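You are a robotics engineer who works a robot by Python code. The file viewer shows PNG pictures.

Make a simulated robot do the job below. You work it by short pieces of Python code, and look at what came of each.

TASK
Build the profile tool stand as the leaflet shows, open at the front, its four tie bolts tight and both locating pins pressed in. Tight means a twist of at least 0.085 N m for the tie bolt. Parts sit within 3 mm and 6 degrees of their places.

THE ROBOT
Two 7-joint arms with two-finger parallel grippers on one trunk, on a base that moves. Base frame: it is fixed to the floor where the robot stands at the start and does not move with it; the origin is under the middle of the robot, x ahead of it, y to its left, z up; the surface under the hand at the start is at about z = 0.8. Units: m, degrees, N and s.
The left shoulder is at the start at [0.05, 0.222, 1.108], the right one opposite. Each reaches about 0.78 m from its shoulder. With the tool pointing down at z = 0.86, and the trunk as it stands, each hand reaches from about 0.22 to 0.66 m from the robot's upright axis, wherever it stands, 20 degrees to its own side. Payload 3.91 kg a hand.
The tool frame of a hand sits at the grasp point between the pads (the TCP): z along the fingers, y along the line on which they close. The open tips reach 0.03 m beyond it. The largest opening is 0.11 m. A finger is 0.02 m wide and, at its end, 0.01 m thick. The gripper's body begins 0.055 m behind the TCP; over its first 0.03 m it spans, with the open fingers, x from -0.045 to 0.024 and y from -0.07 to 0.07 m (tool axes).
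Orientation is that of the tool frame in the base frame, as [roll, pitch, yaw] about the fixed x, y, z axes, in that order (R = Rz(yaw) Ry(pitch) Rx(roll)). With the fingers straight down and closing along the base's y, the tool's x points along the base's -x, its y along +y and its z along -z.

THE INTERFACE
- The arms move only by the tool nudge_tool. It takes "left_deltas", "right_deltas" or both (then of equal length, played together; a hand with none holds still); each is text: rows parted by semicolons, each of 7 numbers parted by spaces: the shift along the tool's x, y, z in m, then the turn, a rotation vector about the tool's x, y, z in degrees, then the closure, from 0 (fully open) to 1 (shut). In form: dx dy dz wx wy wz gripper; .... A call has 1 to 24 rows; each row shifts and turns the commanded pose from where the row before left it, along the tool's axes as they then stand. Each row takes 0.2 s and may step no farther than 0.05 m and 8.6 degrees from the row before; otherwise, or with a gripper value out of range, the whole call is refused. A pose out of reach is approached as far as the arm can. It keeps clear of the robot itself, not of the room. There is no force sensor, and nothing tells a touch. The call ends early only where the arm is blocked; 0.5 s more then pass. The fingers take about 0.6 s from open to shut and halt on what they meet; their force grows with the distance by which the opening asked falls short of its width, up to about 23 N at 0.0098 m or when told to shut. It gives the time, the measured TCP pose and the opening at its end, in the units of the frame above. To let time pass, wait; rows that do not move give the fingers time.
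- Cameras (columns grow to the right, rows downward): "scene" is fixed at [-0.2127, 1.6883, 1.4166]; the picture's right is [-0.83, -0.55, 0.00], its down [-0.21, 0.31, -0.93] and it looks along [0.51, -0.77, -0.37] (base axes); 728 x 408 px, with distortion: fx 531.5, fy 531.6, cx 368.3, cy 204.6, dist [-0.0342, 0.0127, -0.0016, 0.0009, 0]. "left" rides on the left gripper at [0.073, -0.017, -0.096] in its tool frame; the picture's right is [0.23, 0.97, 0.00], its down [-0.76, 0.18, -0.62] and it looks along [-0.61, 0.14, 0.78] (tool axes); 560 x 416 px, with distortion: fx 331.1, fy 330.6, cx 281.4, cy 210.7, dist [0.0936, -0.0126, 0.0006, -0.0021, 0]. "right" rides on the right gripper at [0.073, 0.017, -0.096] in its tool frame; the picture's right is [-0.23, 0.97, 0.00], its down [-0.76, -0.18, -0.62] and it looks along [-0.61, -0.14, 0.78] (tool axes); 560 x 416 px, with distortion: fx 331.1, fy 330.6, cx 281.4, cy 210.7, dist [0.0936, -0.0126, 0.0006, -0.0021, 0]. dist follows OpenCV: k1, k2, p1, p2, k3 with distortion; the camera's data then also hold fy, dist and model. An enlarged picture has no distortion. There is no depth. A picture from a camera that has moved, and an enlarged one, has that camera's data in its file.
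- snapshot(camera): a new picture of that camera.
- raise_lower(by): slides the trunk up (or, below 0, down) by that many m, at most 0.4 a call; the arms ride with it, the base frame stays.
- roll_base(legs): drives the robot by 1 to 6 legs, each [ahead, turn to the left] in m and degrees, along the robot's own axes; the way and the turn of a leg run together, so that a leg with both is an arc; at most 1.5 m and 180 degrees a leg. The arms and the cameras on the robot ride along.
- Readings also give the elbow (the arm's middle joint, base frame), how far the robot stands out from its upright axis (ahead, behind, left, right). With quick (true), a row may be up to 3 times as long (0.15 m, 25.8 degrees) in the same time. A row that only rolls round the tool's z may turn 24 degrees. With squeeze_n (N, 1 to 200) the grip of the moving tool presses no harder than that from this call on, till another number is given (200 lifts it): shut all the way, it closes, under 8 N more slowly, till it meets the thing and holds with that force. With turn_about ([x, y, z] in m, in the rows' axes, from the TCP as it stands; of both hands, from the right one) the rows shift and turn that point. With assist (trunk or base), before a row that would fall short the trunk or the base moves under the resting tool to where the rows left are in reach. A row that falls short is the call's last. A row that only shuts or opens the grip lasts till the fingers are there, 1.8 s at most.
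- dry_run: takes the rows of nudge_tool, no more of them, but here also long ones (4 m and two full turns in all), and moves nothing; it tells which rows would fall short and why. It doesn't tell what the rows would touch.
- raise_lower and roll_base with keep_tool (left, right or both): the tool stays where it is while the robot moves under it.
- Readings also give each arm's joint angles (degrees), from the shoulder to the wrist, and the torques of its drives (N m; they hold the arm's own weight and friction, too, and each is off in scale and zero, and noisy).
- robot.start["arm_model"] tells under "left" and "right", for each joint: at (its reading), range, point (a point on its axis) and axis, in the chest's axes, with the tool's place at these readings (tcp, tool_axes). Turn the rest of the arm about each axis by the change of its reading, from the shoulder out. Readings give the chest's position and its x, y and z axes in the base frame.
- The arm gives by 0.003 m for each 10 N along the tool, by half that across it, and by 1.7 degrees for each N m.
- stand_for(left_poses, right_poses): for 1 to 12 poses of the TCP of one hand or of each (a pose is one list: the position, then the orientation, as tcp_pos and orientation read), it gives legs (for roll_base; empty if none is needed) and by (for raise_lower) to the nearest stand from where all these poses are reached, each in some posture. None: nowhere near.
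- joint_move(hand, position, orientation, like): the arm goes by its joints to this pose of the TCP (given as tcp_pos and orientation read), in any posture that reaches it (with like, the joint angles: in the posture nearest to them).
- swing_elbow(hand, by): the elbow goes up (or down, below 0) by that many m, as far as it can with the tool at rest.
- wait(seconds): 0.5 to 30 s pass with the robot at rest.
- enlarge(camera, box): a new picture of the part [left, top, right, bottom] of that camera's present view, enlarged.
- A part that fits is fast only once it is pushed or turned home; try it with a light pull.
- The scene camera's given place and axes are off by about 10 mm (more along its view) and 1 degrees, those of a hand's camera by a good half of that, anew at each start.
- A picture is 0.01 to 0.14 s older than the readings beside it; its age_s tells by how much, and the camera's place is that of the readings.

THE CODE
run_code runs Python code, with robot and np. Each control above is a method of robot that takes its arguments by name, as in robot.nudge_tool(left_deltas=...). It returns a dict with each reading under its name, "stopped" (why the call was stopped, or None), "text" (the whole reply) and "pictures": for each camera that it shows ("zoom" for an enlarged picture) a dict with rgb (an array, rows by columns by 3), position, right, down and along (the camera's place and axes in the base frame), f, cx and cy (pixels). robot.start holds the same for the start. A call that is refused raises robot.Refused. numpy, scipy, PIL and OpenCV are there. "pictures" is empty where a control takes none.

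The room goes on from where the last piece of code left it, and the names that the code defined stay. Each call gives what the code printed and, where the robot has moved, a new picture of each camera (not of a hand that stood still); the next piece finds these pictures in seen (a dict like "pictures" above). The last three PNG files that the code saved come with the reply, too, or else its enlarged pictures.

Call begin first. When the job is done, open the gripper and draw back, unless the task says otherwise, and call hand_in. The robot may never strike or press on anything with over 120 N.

Request:
begin()

```text
The code runs in /workdir/runs/start0.
clock: 0.0
left_tcp_pos: [0.2976, 0.4598, 1.138]
left_orientation: [179.8, 0.1, -179.9]
left_width: 0.11
left_joint angles: [20.4, 117.6, -0.6, 100.2, 120.2, -104.8, 9.1]
left_joint torques: [3.31, 9.18, 4.91, -2.18, 0.03, -0.02, -0.01]
left_elbow: [0.0191, 0.4863, 1.2438]
right_tcp_pos: [0.4412, 0.0203, 1.1187]
right_orientation: [179.9, 0.0, 180.0]
right_width: 0.1098
right_joint angles: [108.0, 4.5, -75.5, 70.1, -77.7, 110.5, -109.8]
right_joint torques: [15.25, -0.02, 5.83, -2.29, 0.24, -0.06, -0.01]
right_elbow: [0.3353, -0.2267, 1.2072]
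trunk travel left (down, up): [-0.35, 0.132]
robot x, y, heading: [-0.0015, -0.0036, 0.0]
stands out: [0.486, 0.293, 0.55, 0.293]
chest position: [-0.0004, 0.0004, 1.1083]
chest axes: [[1.0, 0.0, 0.0], [0.0, 1.0, 0.0], [0.0, 0.0, 1.0]]
at 0 s; pictures: scene, right, left
```

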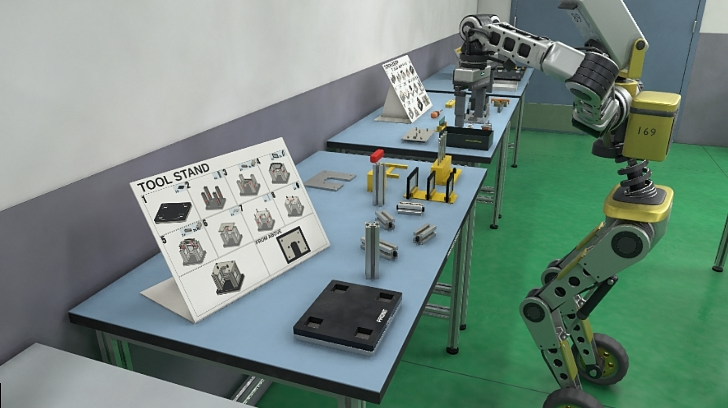

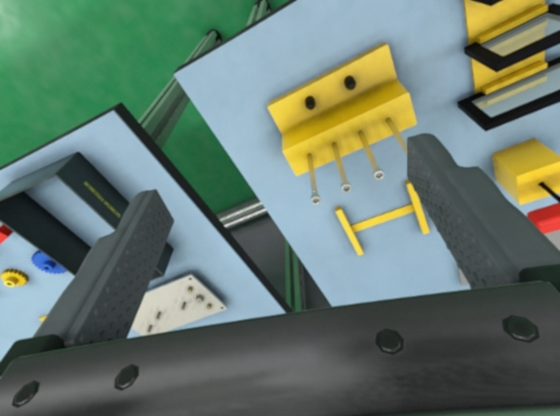

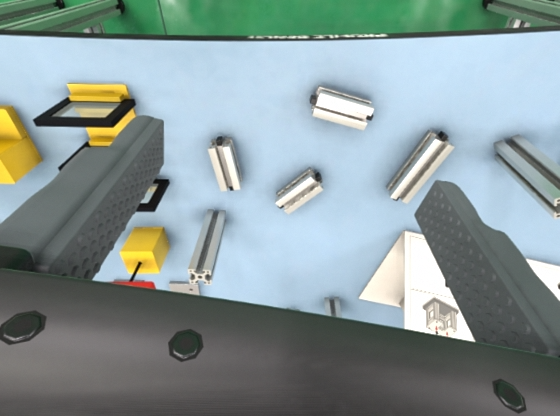

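```python
from PIL import Image
import cv2
def save(p,name,scale=1):
    im=Image.fromarray(np.asarray(p['rgb']).astype(np.uint8))
    if scale!=1: im=im.resize((int(im.width*scale),int(im.height*scale)),Image.LANCZOS)
    im.save(name)
r=robot.enlarge(camera='scene',box=[125,130,335,325])
print(r['text'])
z=r['pictures']['zoom']; print({k:(v if k!='rgb' else v.shape) for k,v in z.items()})
save(z,'leaf.png')
print(robot.start.keys())
print(robot.start['arm_model'])
for k,v in robot.start['pictures'].items(): print(k,{a:b for a,b in v.items() if a!='rgb'})
```

```text
2.08 times; it has an f, cx and cy of its own
{'position': array([-0.2127,  1.6883,  1.4166]), 'right': array([-0.8319, -0.5549,  0.    ]), 'down': array([-0.2068,  0.3101, -0.9279]), 'along': array([ 0.5149, -0.772 , -0.3728]), 'f': 1103.9, 'cx': 653.9, 'cy': 155.6, 'age_s': 0.022, 'rgb': (409, 728, 3)}
dict_keys(['stopped', 'text', 'clock', 'left_tcp_pos', 'left_orientation', 'left_width', 'left_joint angles', 'left_joint torques', 'left_elbow', 'right_tcp_pos', 'right_orientation', 'right_width', 'right_joint angles', 'right_joint torques', 'right_elbow', 'trunk travel left (down, up)', 'robot x, y, heading', 'stands out', 'chest position', 'chest axes', 'pictures', 'arm_model'])
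{'left': {'at': [20.4, 117.62, -0.63, 100.23, 120.22, -104.8, 9.13], 'range': [[-66.0, 170.0], [-23.0, 147.0], [-147.0, 147.0], [2.0, 144.0], [-164.0, 164.0], [-115.0, 115.0], [-172.0, 172.0]], 'point': [[0.05, 0.1578, 0.0], [0.05, 0.2222, 0.0], [0.0356, 0.3013, 0.0388], [0.0207, 0.486, 0.1361], [0.1088, 0.4894, 0.1696], [0.2957, 0.4596, 0.2198], [0.2958, 0.4597, 0.1648]], 'axis': [[0.0, -1.0, 0.0], [0.9373, 0.0, 0.3485], [0.1616, -0.886, -0.4346], [0.2985, 0.4637, -0.8342], [-0.9544, 0.1524, -0.2568], [-0.1572, -0.9876, -0.0019], [-0.0017, -0.0016, 1.0]], 'slides': [False, False, False, False, False, False, False], 'tcp': [0.2961, 0.4599, 0.0298], 'tool_axes': [[-1.0, -0.0015, -0.0017], [-0.0015, 1.0, 0.0016], [0.0017, 0.0016, -1.0]]}, 'right': {'at': [107.99, 4.49, -75.51, 70.14, -77.65, 110.5, -109.76], 'range': [[-66.0, 170.0], [-23.0, 147.0], [-147.0, 147.0], [2.0, 144.0], [-164.0, 164.0], [-115.0, 115.0], [-172.0, 172.0]], 'point': [[0.05, -0.1578, 0.0], [0.05, -0.2222, 0.0], [0.1347, -0.2292, 0.0275], [0.3321, -0.2262, 0.0969], [0.3792, -0.1531, 0.1332], [0.4413, 0.0195, 0.2018], [0.4413, 0.0195, 0.1468]], 'axis': [[0.0, -1.0, 0.0], [0.3089, 0.0, -0.9511], [0.9482, -0.0783, 0.3079], [-0.3177, -0.2494, 0.9148], [0.3172, 0.8812, 0.3504], [-0.9408, 0.3389, -0.0006], [0.0006, 0.0, -1.0]], 'slides': [False, False, False, False, False, False, False], 'tcp': [0.4414, 0.0195, 0.0118], 'tool_axes': [[-1.0, 0.001, -0.0006], [0.001, 1.0, 0.0], [0.0006, 0.0, -1.0]]}}
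scene {'position': array([-0.2127,  1.6883,  1.4166]), 'right': array([-0.8319, -0.5549,  0.    ]), 'down': array([-0.2068,  0.3101, -0.9279]), 'along': array([ 0.5149, -0.772 , -0.3728]), 'f': 531.5, 'cx': 368.3, 'cy': 204.6, 'fy': 531.6, 'dist': array([-0.0342,  0.0127, -0.0016,  0.0009,  0.    ]), 'model': 'radial', 'age_s': 0.022}
right {'position': array([0.3686, 0.0369, 1.2147]), 'right': array([2.287e-01, 9.735e-01, 2.000e-04]), 'down': array([ 0.7622, -0.1792,  0.6222]), 'along': array([ 0.6056, -0.1422, -0.7829]), 'f': 331.1, 'cx': 281.4, 'cy': 210.7, 'fy': 330.6, 'dist': array([ 0.0936, -0.0126,  0.0006, -0.0021,  0.    ]), 'model': 'radial', 'age_s': 0.023}
left {'position': array([0.225 , 0.4428, 1.2333]), 'right': array([-2.280e-01,  9.737e-01,  6.000e-04]), 'down': array([0.76  , 0.1775, 0.6252]), 'along': array([ 0.6086,  0.143 , -0.7805]), 'f': 331.1, 'cx': 281.4, 'cy': 210.7, 'fy': 330.6, 'dist': array([ 0.0936, -0.0126,  0.0006, -0.0021,  0.    ]), 'model': 'radial', 'age_s': 0.018}
at 0 s; pictures: leaf.png
```

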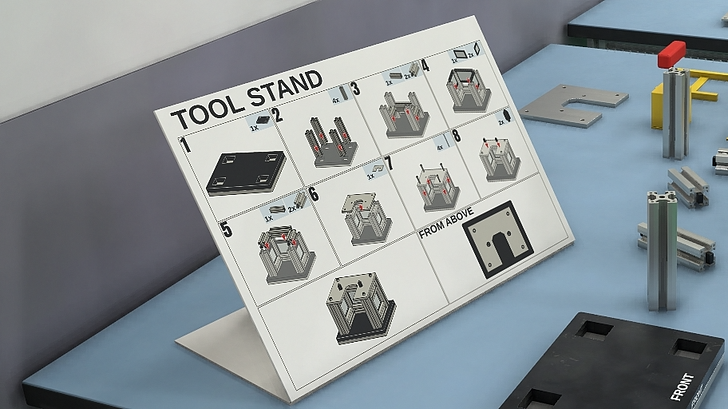

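```python
def zoom(cam,box,name=None):
    r=robot.enlarge(camera=cam,box=[int(round(b)) for b in box])
    z=r['pictures']['zoom']
    if name: save(z,name)
    return z
a=zoom('scene',[135,160,245,228]); b=zoom('scene',[200,145,310,213]); c=zoom('scene',[155,200,265,268])
save(a,'a.png',1.6); save(b,'b.png',1.6); save(c,'c.png',1.6)
```

```text
at 0 s; pictures: a.png, b.png, c.png
```

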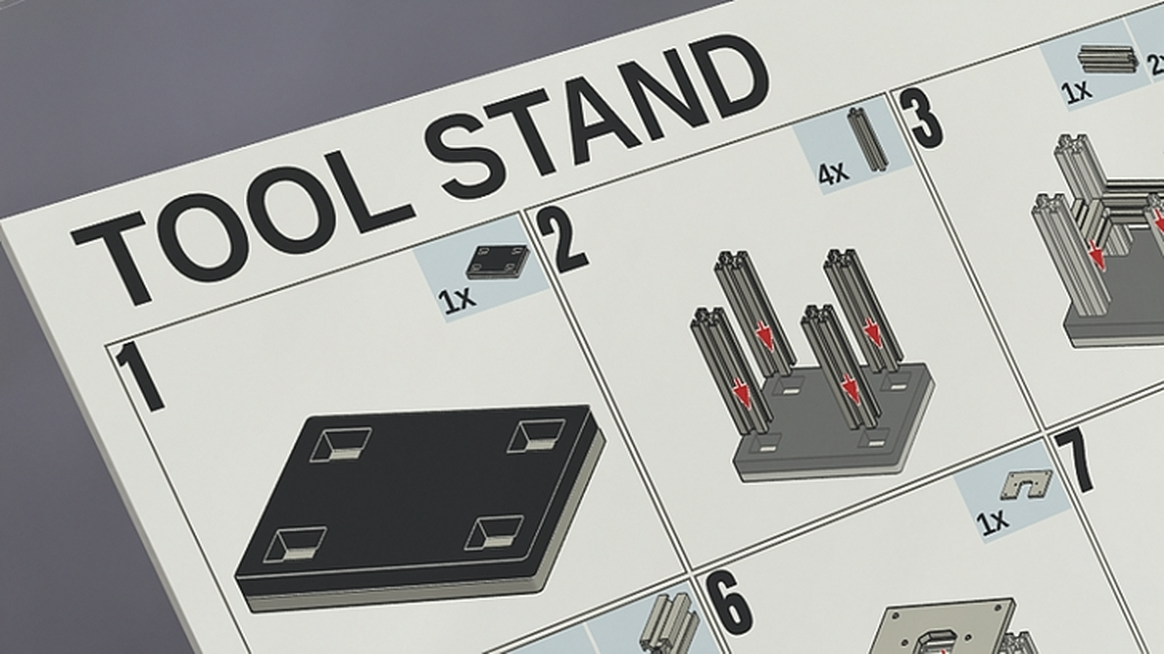

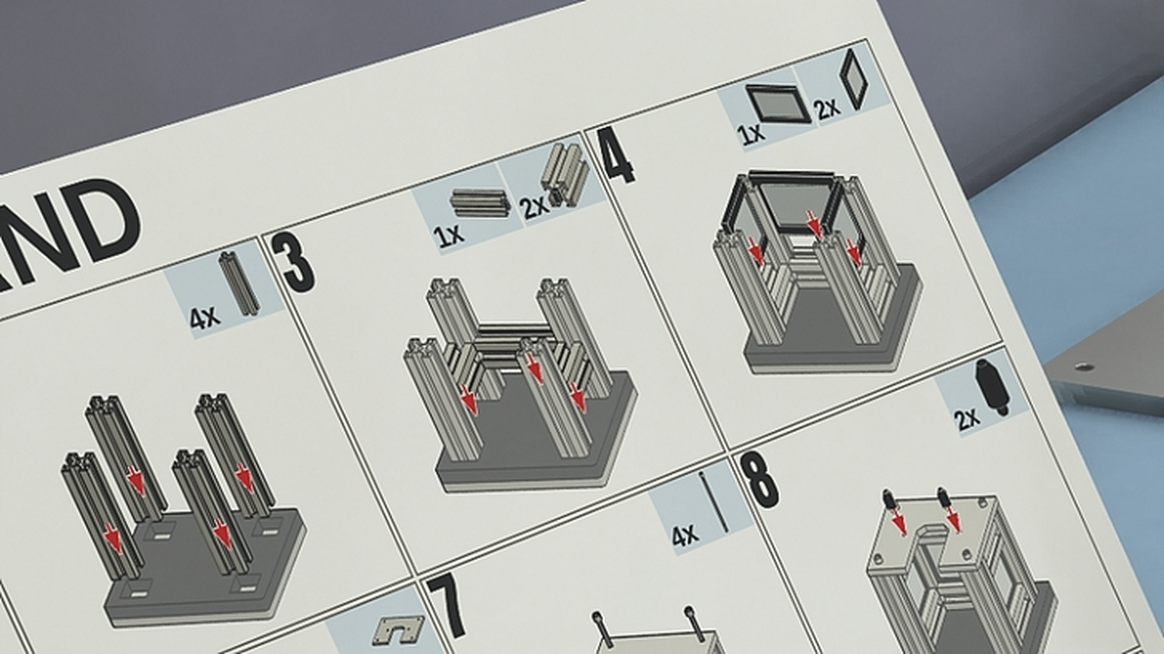

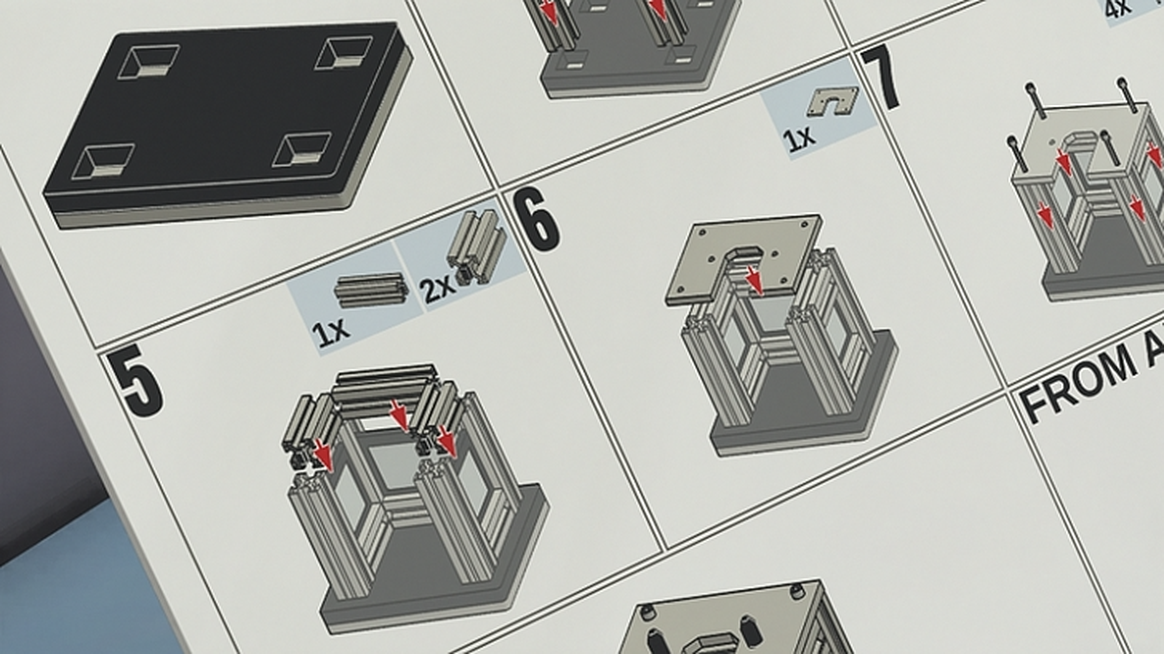

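```python
a=zoom('scene',[225,185,335,262]); b=zoom('scene',[190,245,280,305]); c=zoom('scene',[290,130,500,290])
save(a,'a.png',1.6); save(b,'b.png',1.6); save(c,'c.png',1.6)
```

```text
at 0 s; pictures: a.png, b.png, c.png
```

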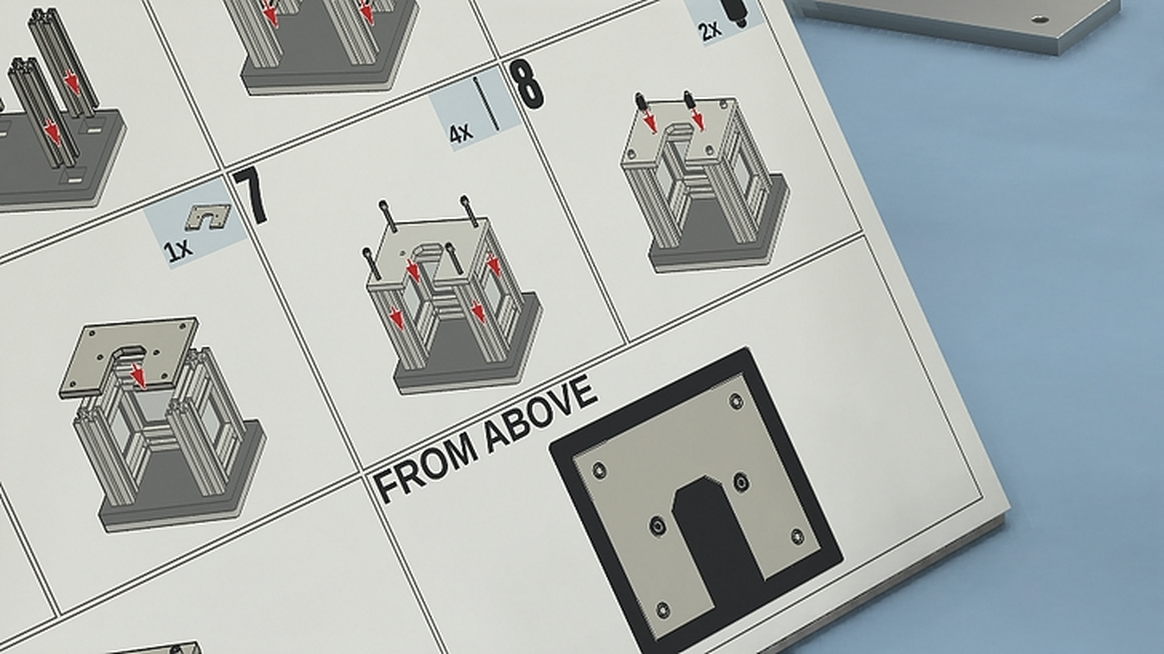

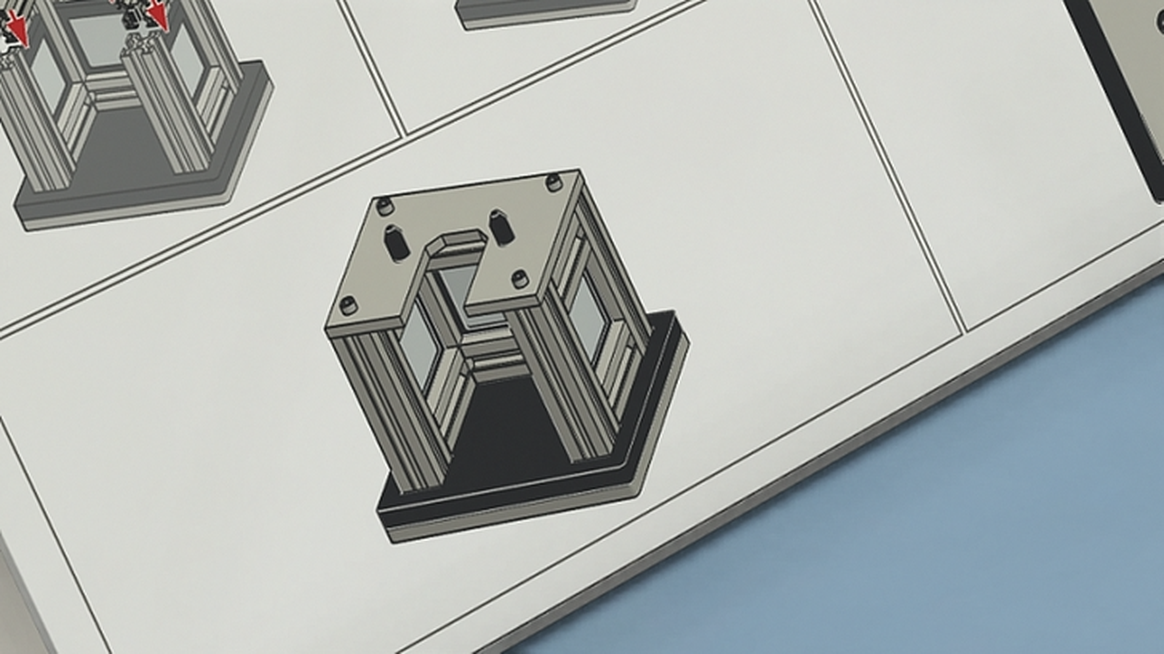

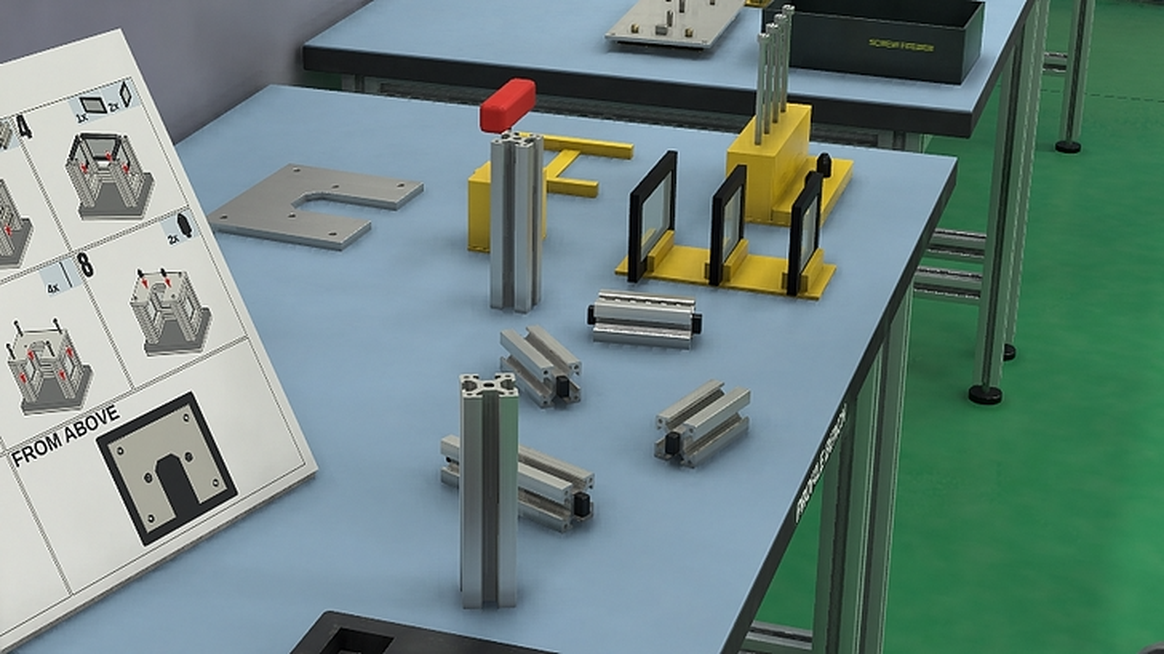

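```python
import time
from scipy.spatial.transform import Rotation as Rot
def ray(p,u,v):
    f=p['f']; fy=p.get('fy',f)
    if 'dist' in p and p['dist'] is not None:
        K=np.array([[f,0,p['cx']],[0,fy,p['cy']],[0,0,1.]])
        xy=cv2.undistortPointsIter(np.array([[[u,v]]],float),K,np.array(p['dist'],float),None,None,(3,50,1e-9))[0,0]
    else: xy=np.array([(u-p['cx'])/f,(v-p['cy'])/fy])
    d=np.array(p['right'])*xy[0]+np.array(p['down'])*xy[1]+np.array(p['along'])
    return np.array(p['position']),d/np.linalg.norm(d)
def onz(p,u,v,z):
    o,d=ray(p,u,v); return o+d*(z-o[2])/d[2]
def proj(p,X):
    X=np.atleast_2d(np.array(X,float))-p['position']
    c=np.stack([X@p['right'],X@p['down'],X@p['along']],1)
    x=c[:,0]/c[:,2]; y=c[:,1]/c[:,2]
    if 'dist' in p:
        k1,k2,p1,p2,k3=p['dist']; r2=x*x+y*y; g=1+k1*r2+k2*r2**2+k3*r2**3
        x,y=x*g+2*p1*x*y+p2*(r2+2*x*x), y*g+p1*(r2+2*y*y)+2*p2*x*y
    return np.stack([x*p['f']+p['cx'],y*p.get('fy',p['f'])+p['cy']],1)
S=robot.start['pictures']['scene']
np.set_printoptions(precision=4,suppress=True,linewidth=160)
for n,(u,v) in dict(tblNL=(70,312),tblNR=(380,393),tblFR=(487,169),tblFL=(319,151),base1=(294,330),base2=(373,353),base3=(402,300),post1=(372,279),post2=(378,205),plate=(330,182),leafR=(331,244),leafL=(194,322),leafB=(140,293),bolts=(441,183),key=(376,190),panels=(431,198)).items():
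    print(n,onz(S,u,v,0.8))
```

```text
tblNL [0.8225 1.2582 0.8   ]
tblNR [0.1579 1.0979 0.8   ]
tblFR [ 0.4676 -0.1314  0.8   ]
tblFL [1.1409 0.0282 0.8   ]
base1 [0.3936 1.0425 0.8   ]
base2 [0.2254 1.016  0.8   ]
base3 [0.2728 0.8297 0.8   ]
post1 [0.3761 0.7902 0.8   ]
post2 [0.612  0.3975 0.8   ]
plate [0.8669 0.3099 0.8   ]
leafR [0.5663 0.697  0.8   ]
leafL [0.5788 1.135  0.8   ]
leafB [0.7677 1.1291 0.8   ]
bolts [0.5407 0.105  0.8   ]
key [0.6901 0.2884 0.8   ]
panels [0.5029 0.2525 0.8   ]
at 0 s; pictures: none, as the robot has not moved
```

```python
def Rof(ori): return Rot.from_euler('xyz',ori,degrees=True).as_matrix()
def ori_of(R): return Rot.from_matrix(R).as_euler('xyz',degrees=True)
def Rz(a): return Rot.from_euler('z',a,degrees=True).as_matrix()
def Rx(a): return Rot.from_euler('x',a,degrees=True).as_matrix()
def Ry(a): return Rot.from_euler('y',a,degrees=True).as_matrix()
def Raxis(ax,a):
    ax=np.array(ax,float); return Rot.from_rotvec(ax/np.linalg.norm(ax)*np.radians(a)).as_matrix()
RD=np.diag([-1.,1,-1])
def down(yaw=0,tilt=0):
    # tilt>0: fingers lean to point ahead (away from the camera side)
    return Rz(yaw)@Ry(-tilt)@RD
last=dict(robot.start)
def upd(r):
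    for k,v in r.items():
        if k not in('pictures','text'): last[k]=v
    if r.get('stopped'): print('STOPPED:',r['stopped'])
    return r
def pose(h): return np.array(last[h+'_tcp_pos'],float),Rof(last[h+'_orientation'])
grip={'left':0.,'right':0.}
def rows_between(p0,R0,p1,R1,g,step=0.04,astep=8.,n=None):
    rv=Rot.from_matrix(R0.T@R1).as_rotvec()
    if n is None: n=max(1,int(np.ceil(np.linalg.norm(p1-p0)/step-1e-9)),int(np.ceil(np.degrees(np.linalg.norm(rv))/astep-1e-9)))
    out=[];R=R0.copy()
    dR=Rot.from_rotvec(rv/n).as_matrix()
    for i in range(n):
        d=R.T@((p1-p0)/n)
        out.append(list(d)+list(np.degrees(rv/n))+[g]); R=R@dR
    return out
def fmt(rows): return '; '.join(' '.join('%.6f'%x for x in r) for r in rows)
p,R=pose('left')
r=upd(robot.nudge_tool(left_deltas=fmt(rows_between(p,R,p+[0.03,0,0.08],down(10,25),0))))
print(r['text']); print(r['pictures'].keys())
r2=robot.snapshot(camera='left'); print(r2['text'], r2.keys())
```

```text
clock: 1.3
left_tcp_pos: [0.3248, 0.4608, 1.2185]
left_orientation: [-179.7, 25.0, -169.6]
left_width: 0.11
left_joint angles: [28.7, 122.7, 1.4, 98.9, 119.1, -90.9, 17.6]
left_joint torques: [2.67, 7.94, 4.24, -2.69, -0.16, 0.44, 0.03]
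left_elbow: [-0.0098, 0.474, 1.2585]
right_tcp_pos: [0.4413, 0.0203, 1.1186]
right_orientation: [179.9, 0.0, 180.0]
right_width: 0.1098
right_joint angles: [108.0, 4.5, -75.5, 70.2, -77.7, 110.5, -109.7]
right_joint torques: [15.31, -0.14, 5.96, -2.52, 0.29, 0.0, -0.07]
right_elbow: [0.3353, -0.2267, 1.2072]
left joints allow a turn about the tool's z of: [190.0, -170.0]
trunk travel left (down, up): [-0.35, 0.132]
robot x, y, heading: [-0.0015, -0.0036, 0.0]
stands out: [0.487, 0.293, 0.538, 0.293]
chest position: [-0.0003, 0.0004, 1.1086]
chest axes: [[1.0, 0.0, -0.0001], [0.0, 1.0, 0.0], [0.0001, 0.0, 1.0]]
dict_keys([])
taken dict_keys(['stopped', 'text', 'taken', 'pictures'])
at 1 s; pictures: scene, left
```

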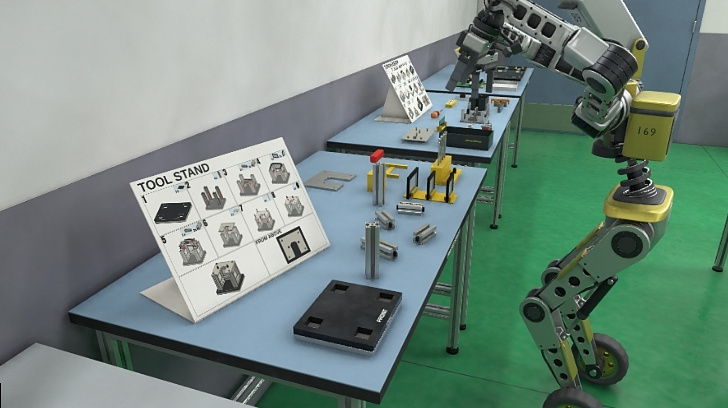

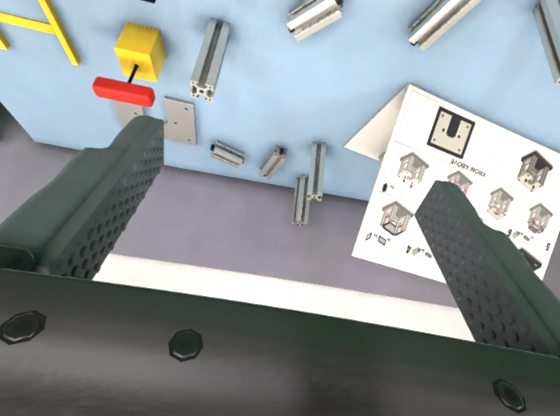

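```python
L=seen['left']
a=zoom('left',[200,120,350,232]); b=zoom('left',[0,0,230,170]); c=zoom('right',[250,20,460,270])
save(a,'a.png',1.6); save(b,'b.png',1.6); save(c,'c.png',1.6)
for n,(u,v) in dict(r5=(227,153),r6=(273,161),p3=(318,146),p4=(303,178),plate=(180,120),p2=(218,25),key=(140,40)).items(): print(n,onz(L,u,v,0.81))
```

```text
r5 [0.8836 0.5042 0.81  ]
r6 [0.8577 0.6115 0.81  ]
p3 [0.7547 0.6791 0.81  ]
p4 [0.8878 0.7059 0.81  ]
plate [0.822  0.3892 0.81  ]
p2 [0.5792 0.4184 0.81  ]
key [0.6625 0.3109 0.81  ]
at 1 s; pictures: a.png, b.png, c.png
```

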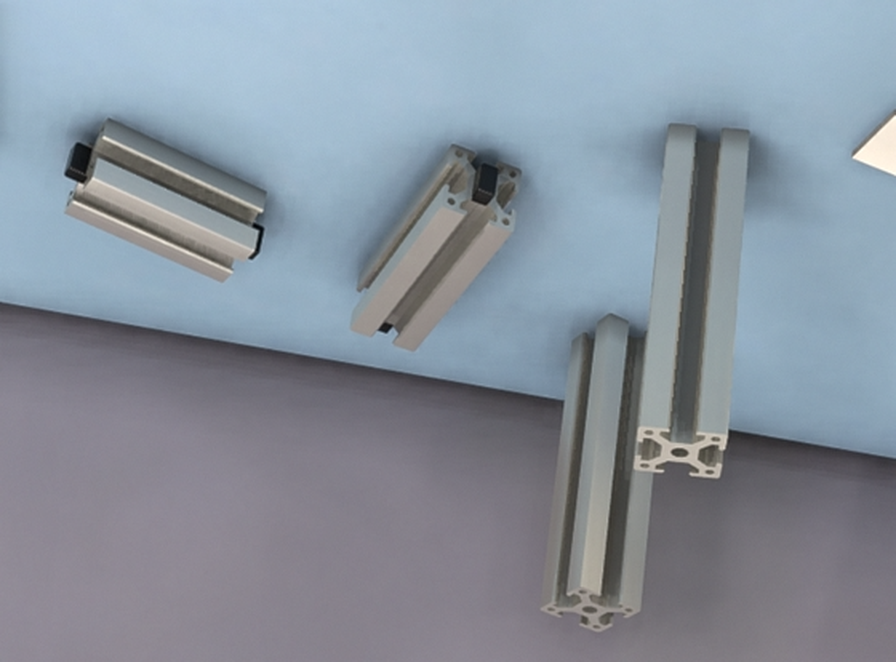

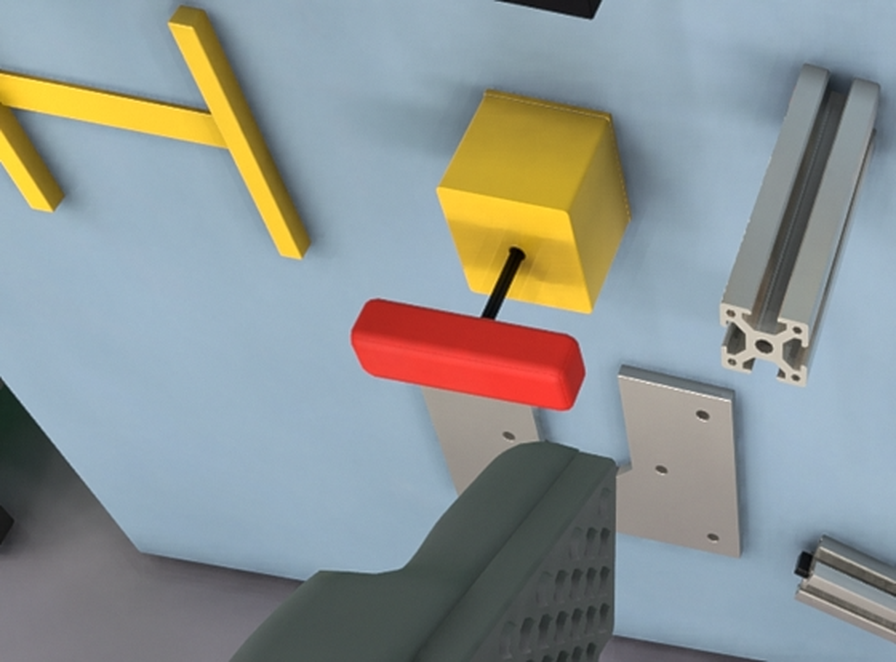

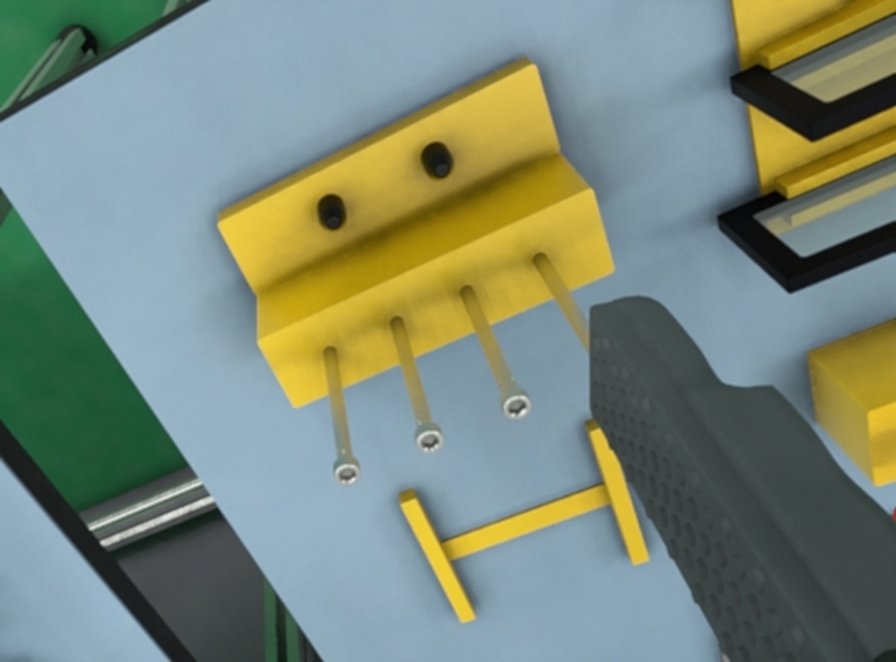

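```python
L0=robot.start['pictures']['left']; R0=robot.start['pictures']['right']
E=[onz(L0,140,39,0.8),onz(L0,280,41,0.8),onz(L0,480,35,0.8),onz(R0,175,73,0.8),onz(R0,288,2,0.8)]
print(np.array(E))
print('far edge',onz(L,35,143,0.8),onz(L,200,170,0.8),onz(L,350,197,0.8))
print('leg',onz(S,452,352,0))
AM=robot.start['arm_model']
def fk(h,q,full=False):
    m=AM[h]; R=np.eye(3); t=np.zeros(3); pts=[];axs=[]
    for i in range(7):
        a=np.array(m['axis'][i],float); a/=np.linalg.norm(a); p=np.array(m['point'][i],float)
        pts.append(R@p+t); axs.append(R@a)
        Ri=Rot.from_rotvec(a*np.radians(q[i]-m['at'][i])).as_matrix()
        t=R@(p-Ri@p)+t; R=R@Ri
    P=R@np.array(m['tcp'])+t; T=R@np.array(m['tool_axes']).T
    return (P,T,np.array(pts),np.array(axs)) if full else (P,T)
P,T=fk('left',last['left_joint angles']); print(P+last['chest position'],ori_of(T),last['left_tcp_pos'],last['left_orientation'])
a=zoom('scene',[480,150,728,408]); save(a,'a.png',1.6)
```

```text
[[ 0.3525  0.3059  0.8   ]
 [ 0.3151  0.4627  0.8   ]
 [ 0.2613  0.6842  0.8   ]
 [ 0.4583 -0.1129  0.8   ]
 [ 0.4199  0.0322  0.8   ]]
far edge [1.1077 0.0759 0.8   ] [1.0094 0.4595 0.8   ] [0.9225 0.8676 0.8   ]
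leg [ 0.5185 -0.047   0.    ]
[0.3249 0.4616 1.2189] [-179.7018   25.0217 -169.6381] [0.3248, 0.4608, 1.2185] [-179.7, 25.0, -169.6]
at 1 s; pictures: a.png
```

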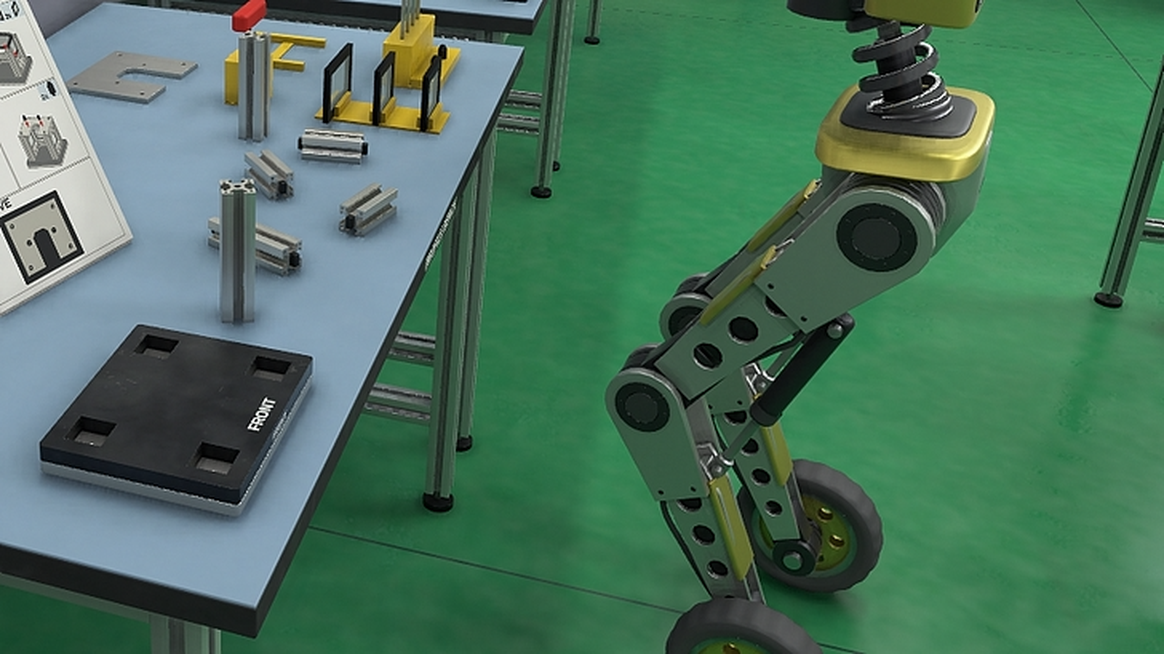

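```python
def send(h,rows,**kw):
    r=None
    for i in range(0,len(rows),24):
        r=upd(robot.nudge_tool(**{h+'_deltas':fmt(rows[i:i+24])},**kw))
        if r.get('stopped'): break
    grip[h]=rows[-1][6]
    return r
def err(h,p1,R1):
    p,R=pose(h); return (p-p1)*1000, np.degrees(Rot.from_matrix(R@R1.T).as_rotvec())
def move(h,p1=None,R1=None,g=None,step=0.04,astep=8.,n=None,verbose=True,**kw):
    p,R=pose(h)
    p1=p if p1 is None else np.array(p1,float); R1=R if R1 is None else R1
    r=send(h,rows_between(p,R,p1,R1,grip[h] if g is None else g,step,astep,n),**kw)
    if verbose:
        e,a=err(h,p1,R1); print(h,'at',pose(h)[0],'err mm',e.round(1),'deg',a.round(2),'w',last[h+'_width'])
    return r
p,R=pose('right'); tgt=p+[-0.04,-0.15,0.06]
move('right',tgt,down(0))
for i in range(2):
    send('right',[[0,0,0,0,0,0,0]]); print(pose('right')[0],last['right_orientation'])
for i in range(3): move('right',tgt,down(0))
for i in range(4):
    send('right',[[0.0005,0,0,0,0,0,0]]); print(pose('right')[0],last['right_orientation'],last['clock'])
for i in range(4):
    send('right',[[-0.0005,0,0,0,0,0,0]]); print(pose('right')[0],last['right_orientation'],last['clock'])
```

```text
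right at [ 0.4025 -0.1283  1.1791] err mm [1.2 1.4 0.5] deg [ 0.2 -0.1  0.1] w 0.1098
[ 0.4025 -0.128   1.1791] [179.9, 0.0, 180.0]
[ 0.4023 -0.1281  1.1792] [179.9, 0.0, -179.9]
right at [ 0.4006 -0.1304  1.1781] err mm [-0.7 -0.7 -0.5] deg [ 0.1 -0.1  0.1] w 0.1098
right at [ 0.401  -0.1306  1.1785] err mm [-0.3 -0.9 -0.1] deg [ 0.1 -0.  -0. ] w 0.1098
right at [ 0.4014 -0.1305  1.1796] err mm [ 0.1 -0.8  1. ] deg [ 0.1 -0.  -0. ] w 0.1098
[ 0.4013 -0.1305  1.1797] [179.9, 0.0, -179.9] 5.3
[ 0.3994 -0.1306  1.1801] [179.9, 0.0, -179.9] 5.8
[ 0.3993 -0.1306  1.1802] [179.9, 0.0, -179.9] 6.1
[ 0.3994 -0.1307  1.1803] [179.9, 0.0, 180.0] 6.4
[ 0.4    -0.1294  1.1791] [179.9, 0.0, 180.0] 7.0
[ 0.401  -0.1299  1.1795] [179.9, 0.0, 180.0] 7.4
[ 0.401  -0.1299  1.1797] [179.9, 0.0, 180.0] 7.7
[ 0.4001 -0.1301  1.1793] [179.9, 0.1, -179.9] 8.1
at 8 s; pictures: scene, right
```

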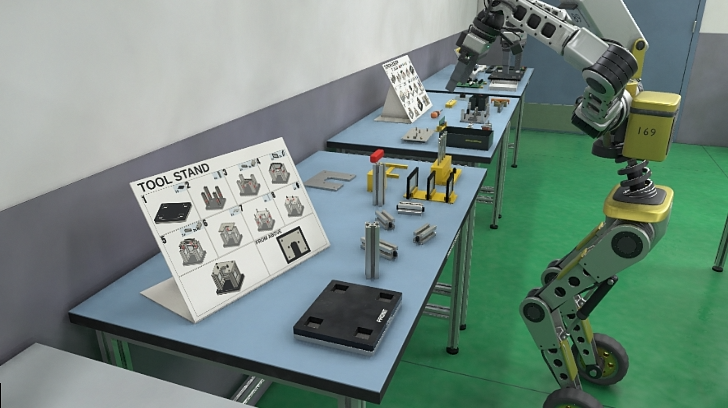

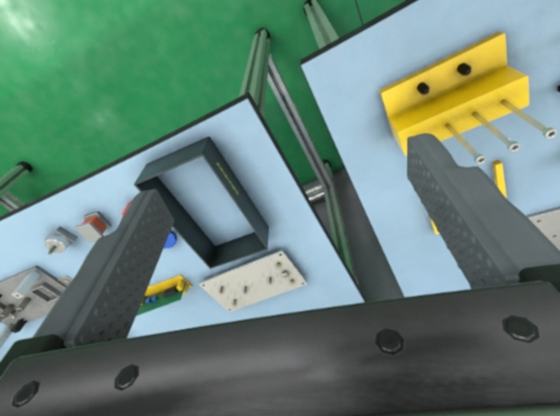

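```python
TH=13.6
e_in=np.array([np.cos(np.radians(TH)),np.sin(np.radians(TH)),0]); e_l=np.array([-e_in[1],e_in[0],0]); EZ=np.array([0,0,1.])
def W(a,l,z=0.): return (a+0.415)*e_in+l*e_l+z*EZ
def Tb(p): p=np.array(p,float); return np.array([p@e_in-0.415,p@e_l,p[2]])
def wrap(a): return (a+180)%360-180
def base(): 
    c=last['chest position']; return np.array([c[0],c[1],0.]),last['robot x, y, heading'][2]
def roll(legs,**kw):
    r=upd(robot.roll_base(legs=[[float(a),float(b)] for a,b in legs],**kw))
    b,hd=base(); print('base',Tb(b)[:2],'hd',round(hd-TH,2),'reading',last['robot x, y, heading']); return r
r=roll([[0,95],[0.557,0],[0,-81.4]]); print(r['text'])
```

```text
base [-0.3428  0.5543] hd 1.9 reading [-0.0613, 0.5541, 15.5]
clock: 18.9
left_tcp_pos: [0.1327, 1.086, 1.2193]
left_orientation: [-179.7, 25.0, -154.9]
left_width: 0.11
left_joint angles: [28.9, 122.5, 1.5, 98.9, 119.2, -91.2, 17.2]
left_joint torques: [2.66, 7.76, 4.32, -2.59, -0.09, 0.39, -0.01]
left_elbow: [-0.1956, 1.0082, 1.2569]
right_tcp_pos: [0.3616, 0.5361, 1.1801]
right_orientation: [-179.7, -0.1, -164.7]
right_width: 0.1098
right_joint angles: [131.0, 31.1, -96.2, 88.1, -54.9, 106.1, -119.8]
right_joint torques: [12.54, -3.11, 5.57, -4.14, 0.24, 0.02, -0.13]
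right_elbow: [0.2769, 0.2768, 1.2794]
trunk travel left (down, up): [-0.35, 0.133]
robot x, y, heading: [-0.0613, 0.5541, 15.5]
stands out: [0.448, 0.293, 0.538, 0.423]
chest position: [-0.0602, 0.5557, 1.1079]
chest axes: [[0.9645, 0.2641, 0.0001], [-0.2641, 0.9645, -0.0002], [-0.0002, 0.0001, 1.0]]
at 19 s; pictures: scene, right, left
```

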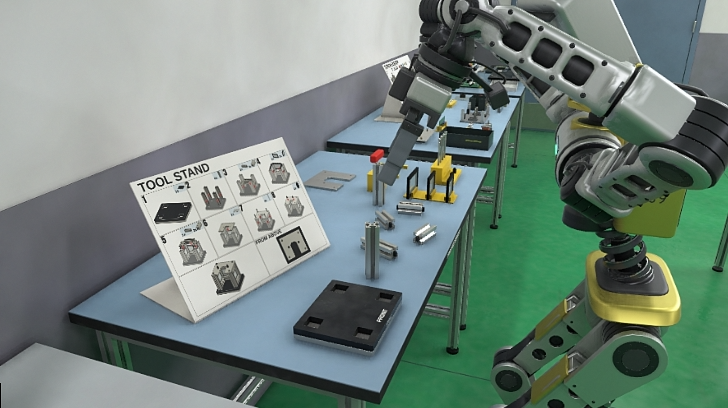

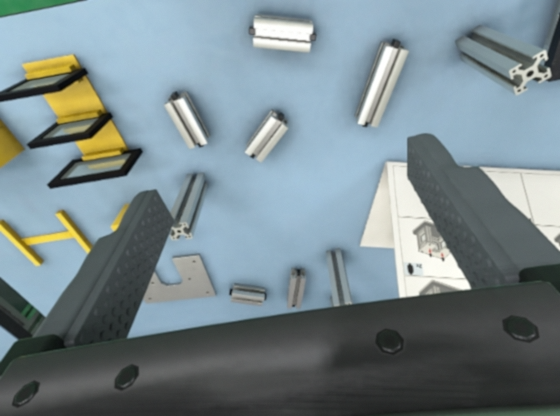

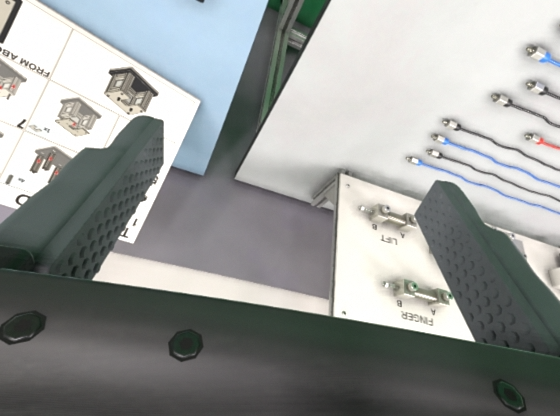

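```python
move('left',W(0.06,0.80,1.05),down(TH,0)); print(last['left_joint angles'])
```

```text
left at [0.2747 0.8887 1.0497] err mm [ 1.1 -0.6 -0.3] deg [ 0.14 -0.17  0.2 ] w 0.11
[-32.9, 138.3, 40.4, 106.3, 126.9, -76.8, 40.3]
at 22 s; pictures: scene, left
```

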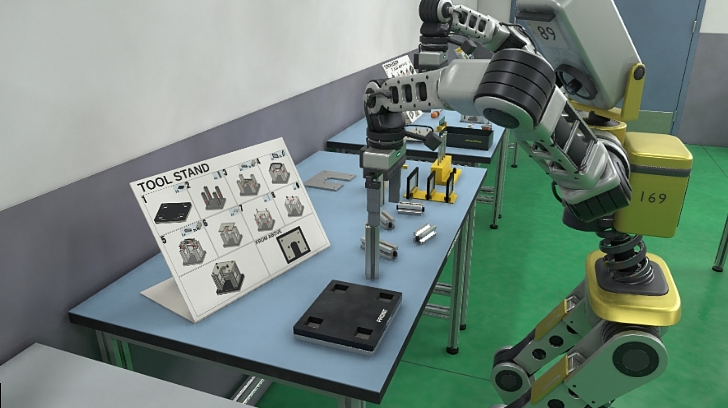

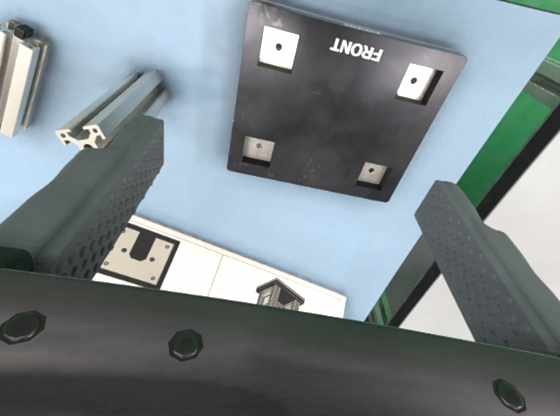

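```python
L=seen['left']
a=zoom('left',[220,0,480,205]); b=zoom('left',[235,10,328,79]); c=zoom('left',[40,60,180,165])
save(a,'a.png',1.6); save(b,'b.png',1.6); save(c,'c.png',1.6)
print({k:v for k,v in b.items() if k!='rgb'},b['rgb'].shape)
print({k:v for k,v in L.items() if k!='rgb'})
for uv in [(279,47),(413,81),(258,146),(371,170)]: print(Tb(onz(L,*uv,0.81)))
```

```text
{'position': array([0.2082, 0.8556, 1.1461]), 'right': array([-0.4513,  0.8924, -0.0003]), 'down': array([0.696 , 0.3522, 0.6257]), 'along': array([ 0.5585,  0.2821, -0.7801]), 'f': 2024.6, 'cx': 278.2, 'cy': 1200.3, 'age_s': 0.03} (414, 560, 3)
{'position': array([0.2082, 0.8556, 1.1461]), 'right': array([-0.4513,  0.8924, -0.0003]), 'down': array([0.696 , 0.3522, 0.6257]), 'along': array([ 0.5585,  0.2821, -0.7801]), 'f': 331.1, 'cx': 281.4, 'cy': 210.7, 'fy': 330.6, 'dist': array([ 0.0936, -0.0126,  0.0006, -0.0021,  0.    ]), 'model': 'radial', 'age_s': 0.03}
[0.0637 0.7981 0.81  ]
[0.0642 0.9318 0.81  ]
[0.1664 0.7974 0.81  ]
[0.167  0.9328 0.81  ]
at 22 s; pictures: a.png, b.png, c.png
```

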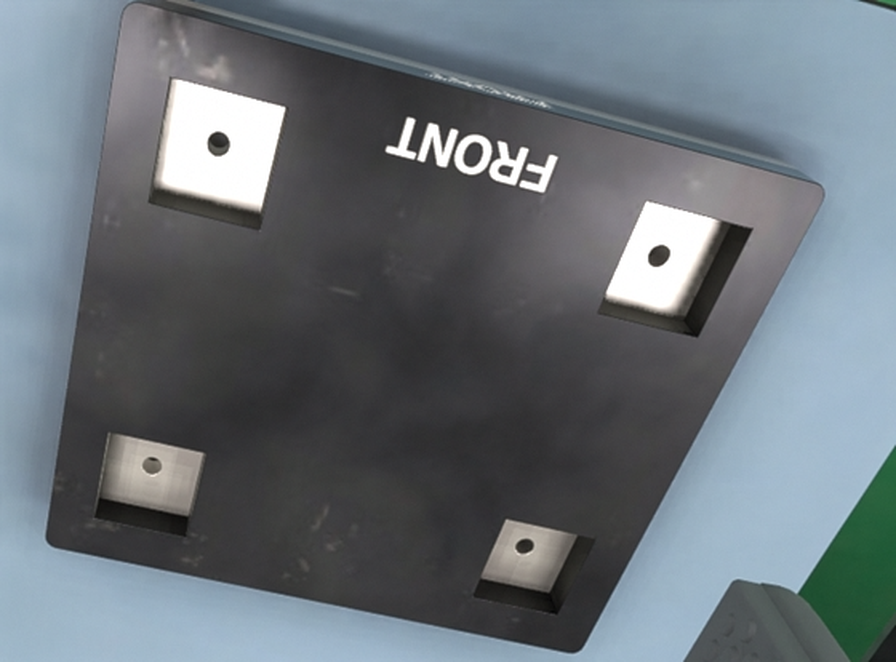

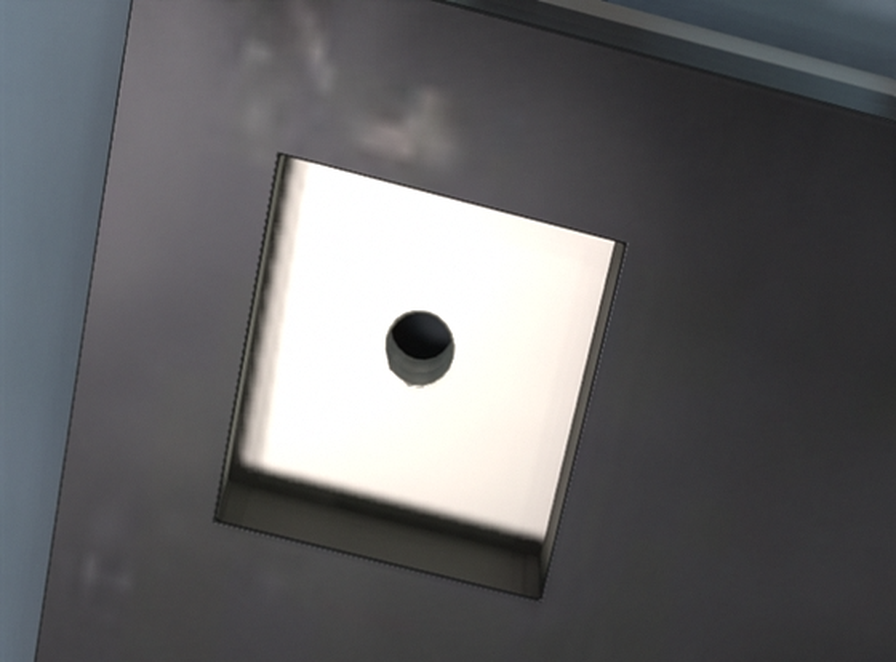

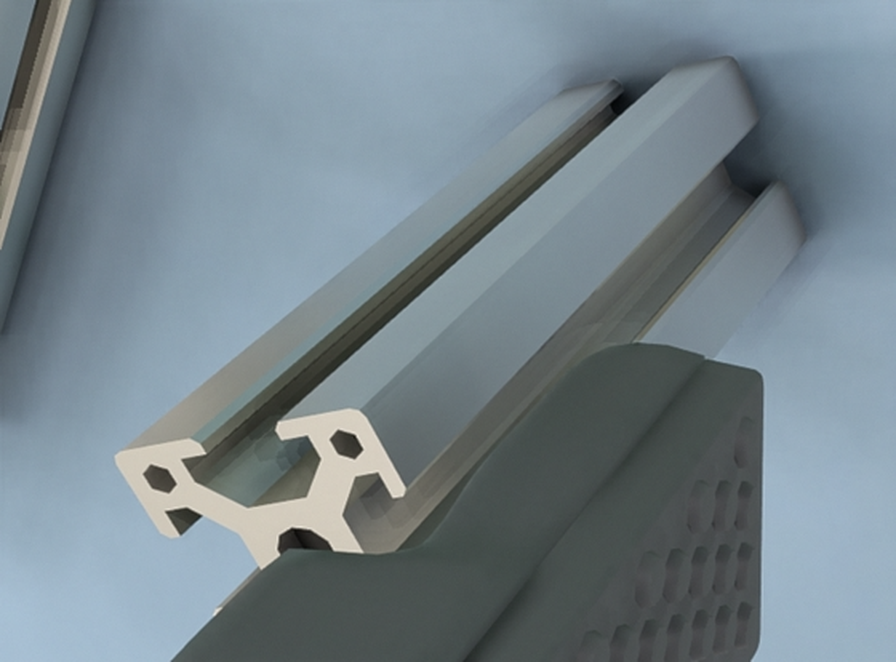

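```python
CAL={c:np.zeros(6) for c in('left','right','scene')}
def corr(p,cam,c=None):
    c=CAL[cam] if c is None else c
    A=np.array([p['right'],p['down'],p['along']],float).T
    U,_,Vt=np.linalg.svd(A); A=U@Vt
    q=dict(p); q['position']=np.array(p['position'])+A@c[:3]
    A=A@Rot.from_rotvec(c[3:]).as_matrix(); q['right'],q['down'],q['along']=A.T
    q['raw']=p; q['cam']=cam
    return q
def snap(cam): return corr(robot.snapshot(camera=cam)['pictures'][cam],cam)
SZ={'left':(560,416),'right':(560,416),'scene':(728,408)}
def zoomat(cam,X,k=6,P=None):
    P=snap(cam) if P is None else P
    u,v=proj(P,X)[0]; w,h=SZ[cam]
    bw,bh=w/k,h/k
    l=min(max(u-bw/2,0),w-bw); t=min(max(v-bh/2,0),h-bh)
    return corr(zoom(cam,[l,t,l+bw,t+bh]),cam)
HOLES=[W(0.0637,0.7981,0.81),W(0.0642,0.9318,0.81),W(0.1664,0.7974,0.81),W(0.167,0.9328,0.81)]
TXT=onz(L,356,51,0.82)
def campose(h,R,target,dist,uv=(0,-0.25)):
    # TCP position so that target lies on the camera ray (uv in tan units) at dist
    s=-1 if h=='left' else 1
    c=np.array([0.073,0.017*s,-0.096]); ri=np.array([-0.228*s,0.974,0]); dn=np.array([-0.761,-0.178*s,-0.623]); al=np.array([-0.607,-0.142*s,0.782])
    d=al+uv[0]*ri+uv[1]*dn; d/=np.linalg.norm(d)
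    return np.array(target)-R@(c+d*dist)
CB=W(0.115,0.865,0.815)
views=[]
def calview(h):
    P=snap(h); v=dict(P=P['raw'],z=[],h=h,q=last[h+'_joint angles'])
    for X in HOLES+[TXT]:
        u=proj(P,X)[0]
        if 15<u[0]<545 and 15<u[1]<300: v['z'].append(zoomat(h,X,5,P)['raw'])
        else: v['z'].append(None)
    views.append(v)
calview('left')
cands=[]
for yaw,tilt,roll_,dist in [(0,-15,0,0.30),(-35,-10,0,0.30),(35,-10,0,0.3),(0,10,0,0.34),(0,-10,20,0.3),(0,-10,-20,0.3),(-60,0,0,0.33),(0,-30,0,0.30)]:
    R=Rz(TH+yaw)@Rx(roll_)@Ry(-tilt)@RD
    p=campose('left',R,CB,dist); cands.append((p,R)); print(yaw,tilt,roll_,Tb(p))
```

```text
0 -15 0 [0.1141 0.8536 0.9984]
-35 -10 0 [0.0947 0.8653 0.9976]
35 -10 0 [0.1077 0.846  0.9976]
0 10 0 [0.0145 0.8498 1.0139]
0 -10 20 [0.0982 0.7919 0.9827]
0 -10 -20 [0.0982 0.9168 0.9905]
-60 0 0 [0.0725 0.9102 1.0192]
0 -30 0 [0.1616 0.8536 0.9924]
at 22 s; pictures: 041_zoom.png, 042_zoom.png, 043_zoom.png
```

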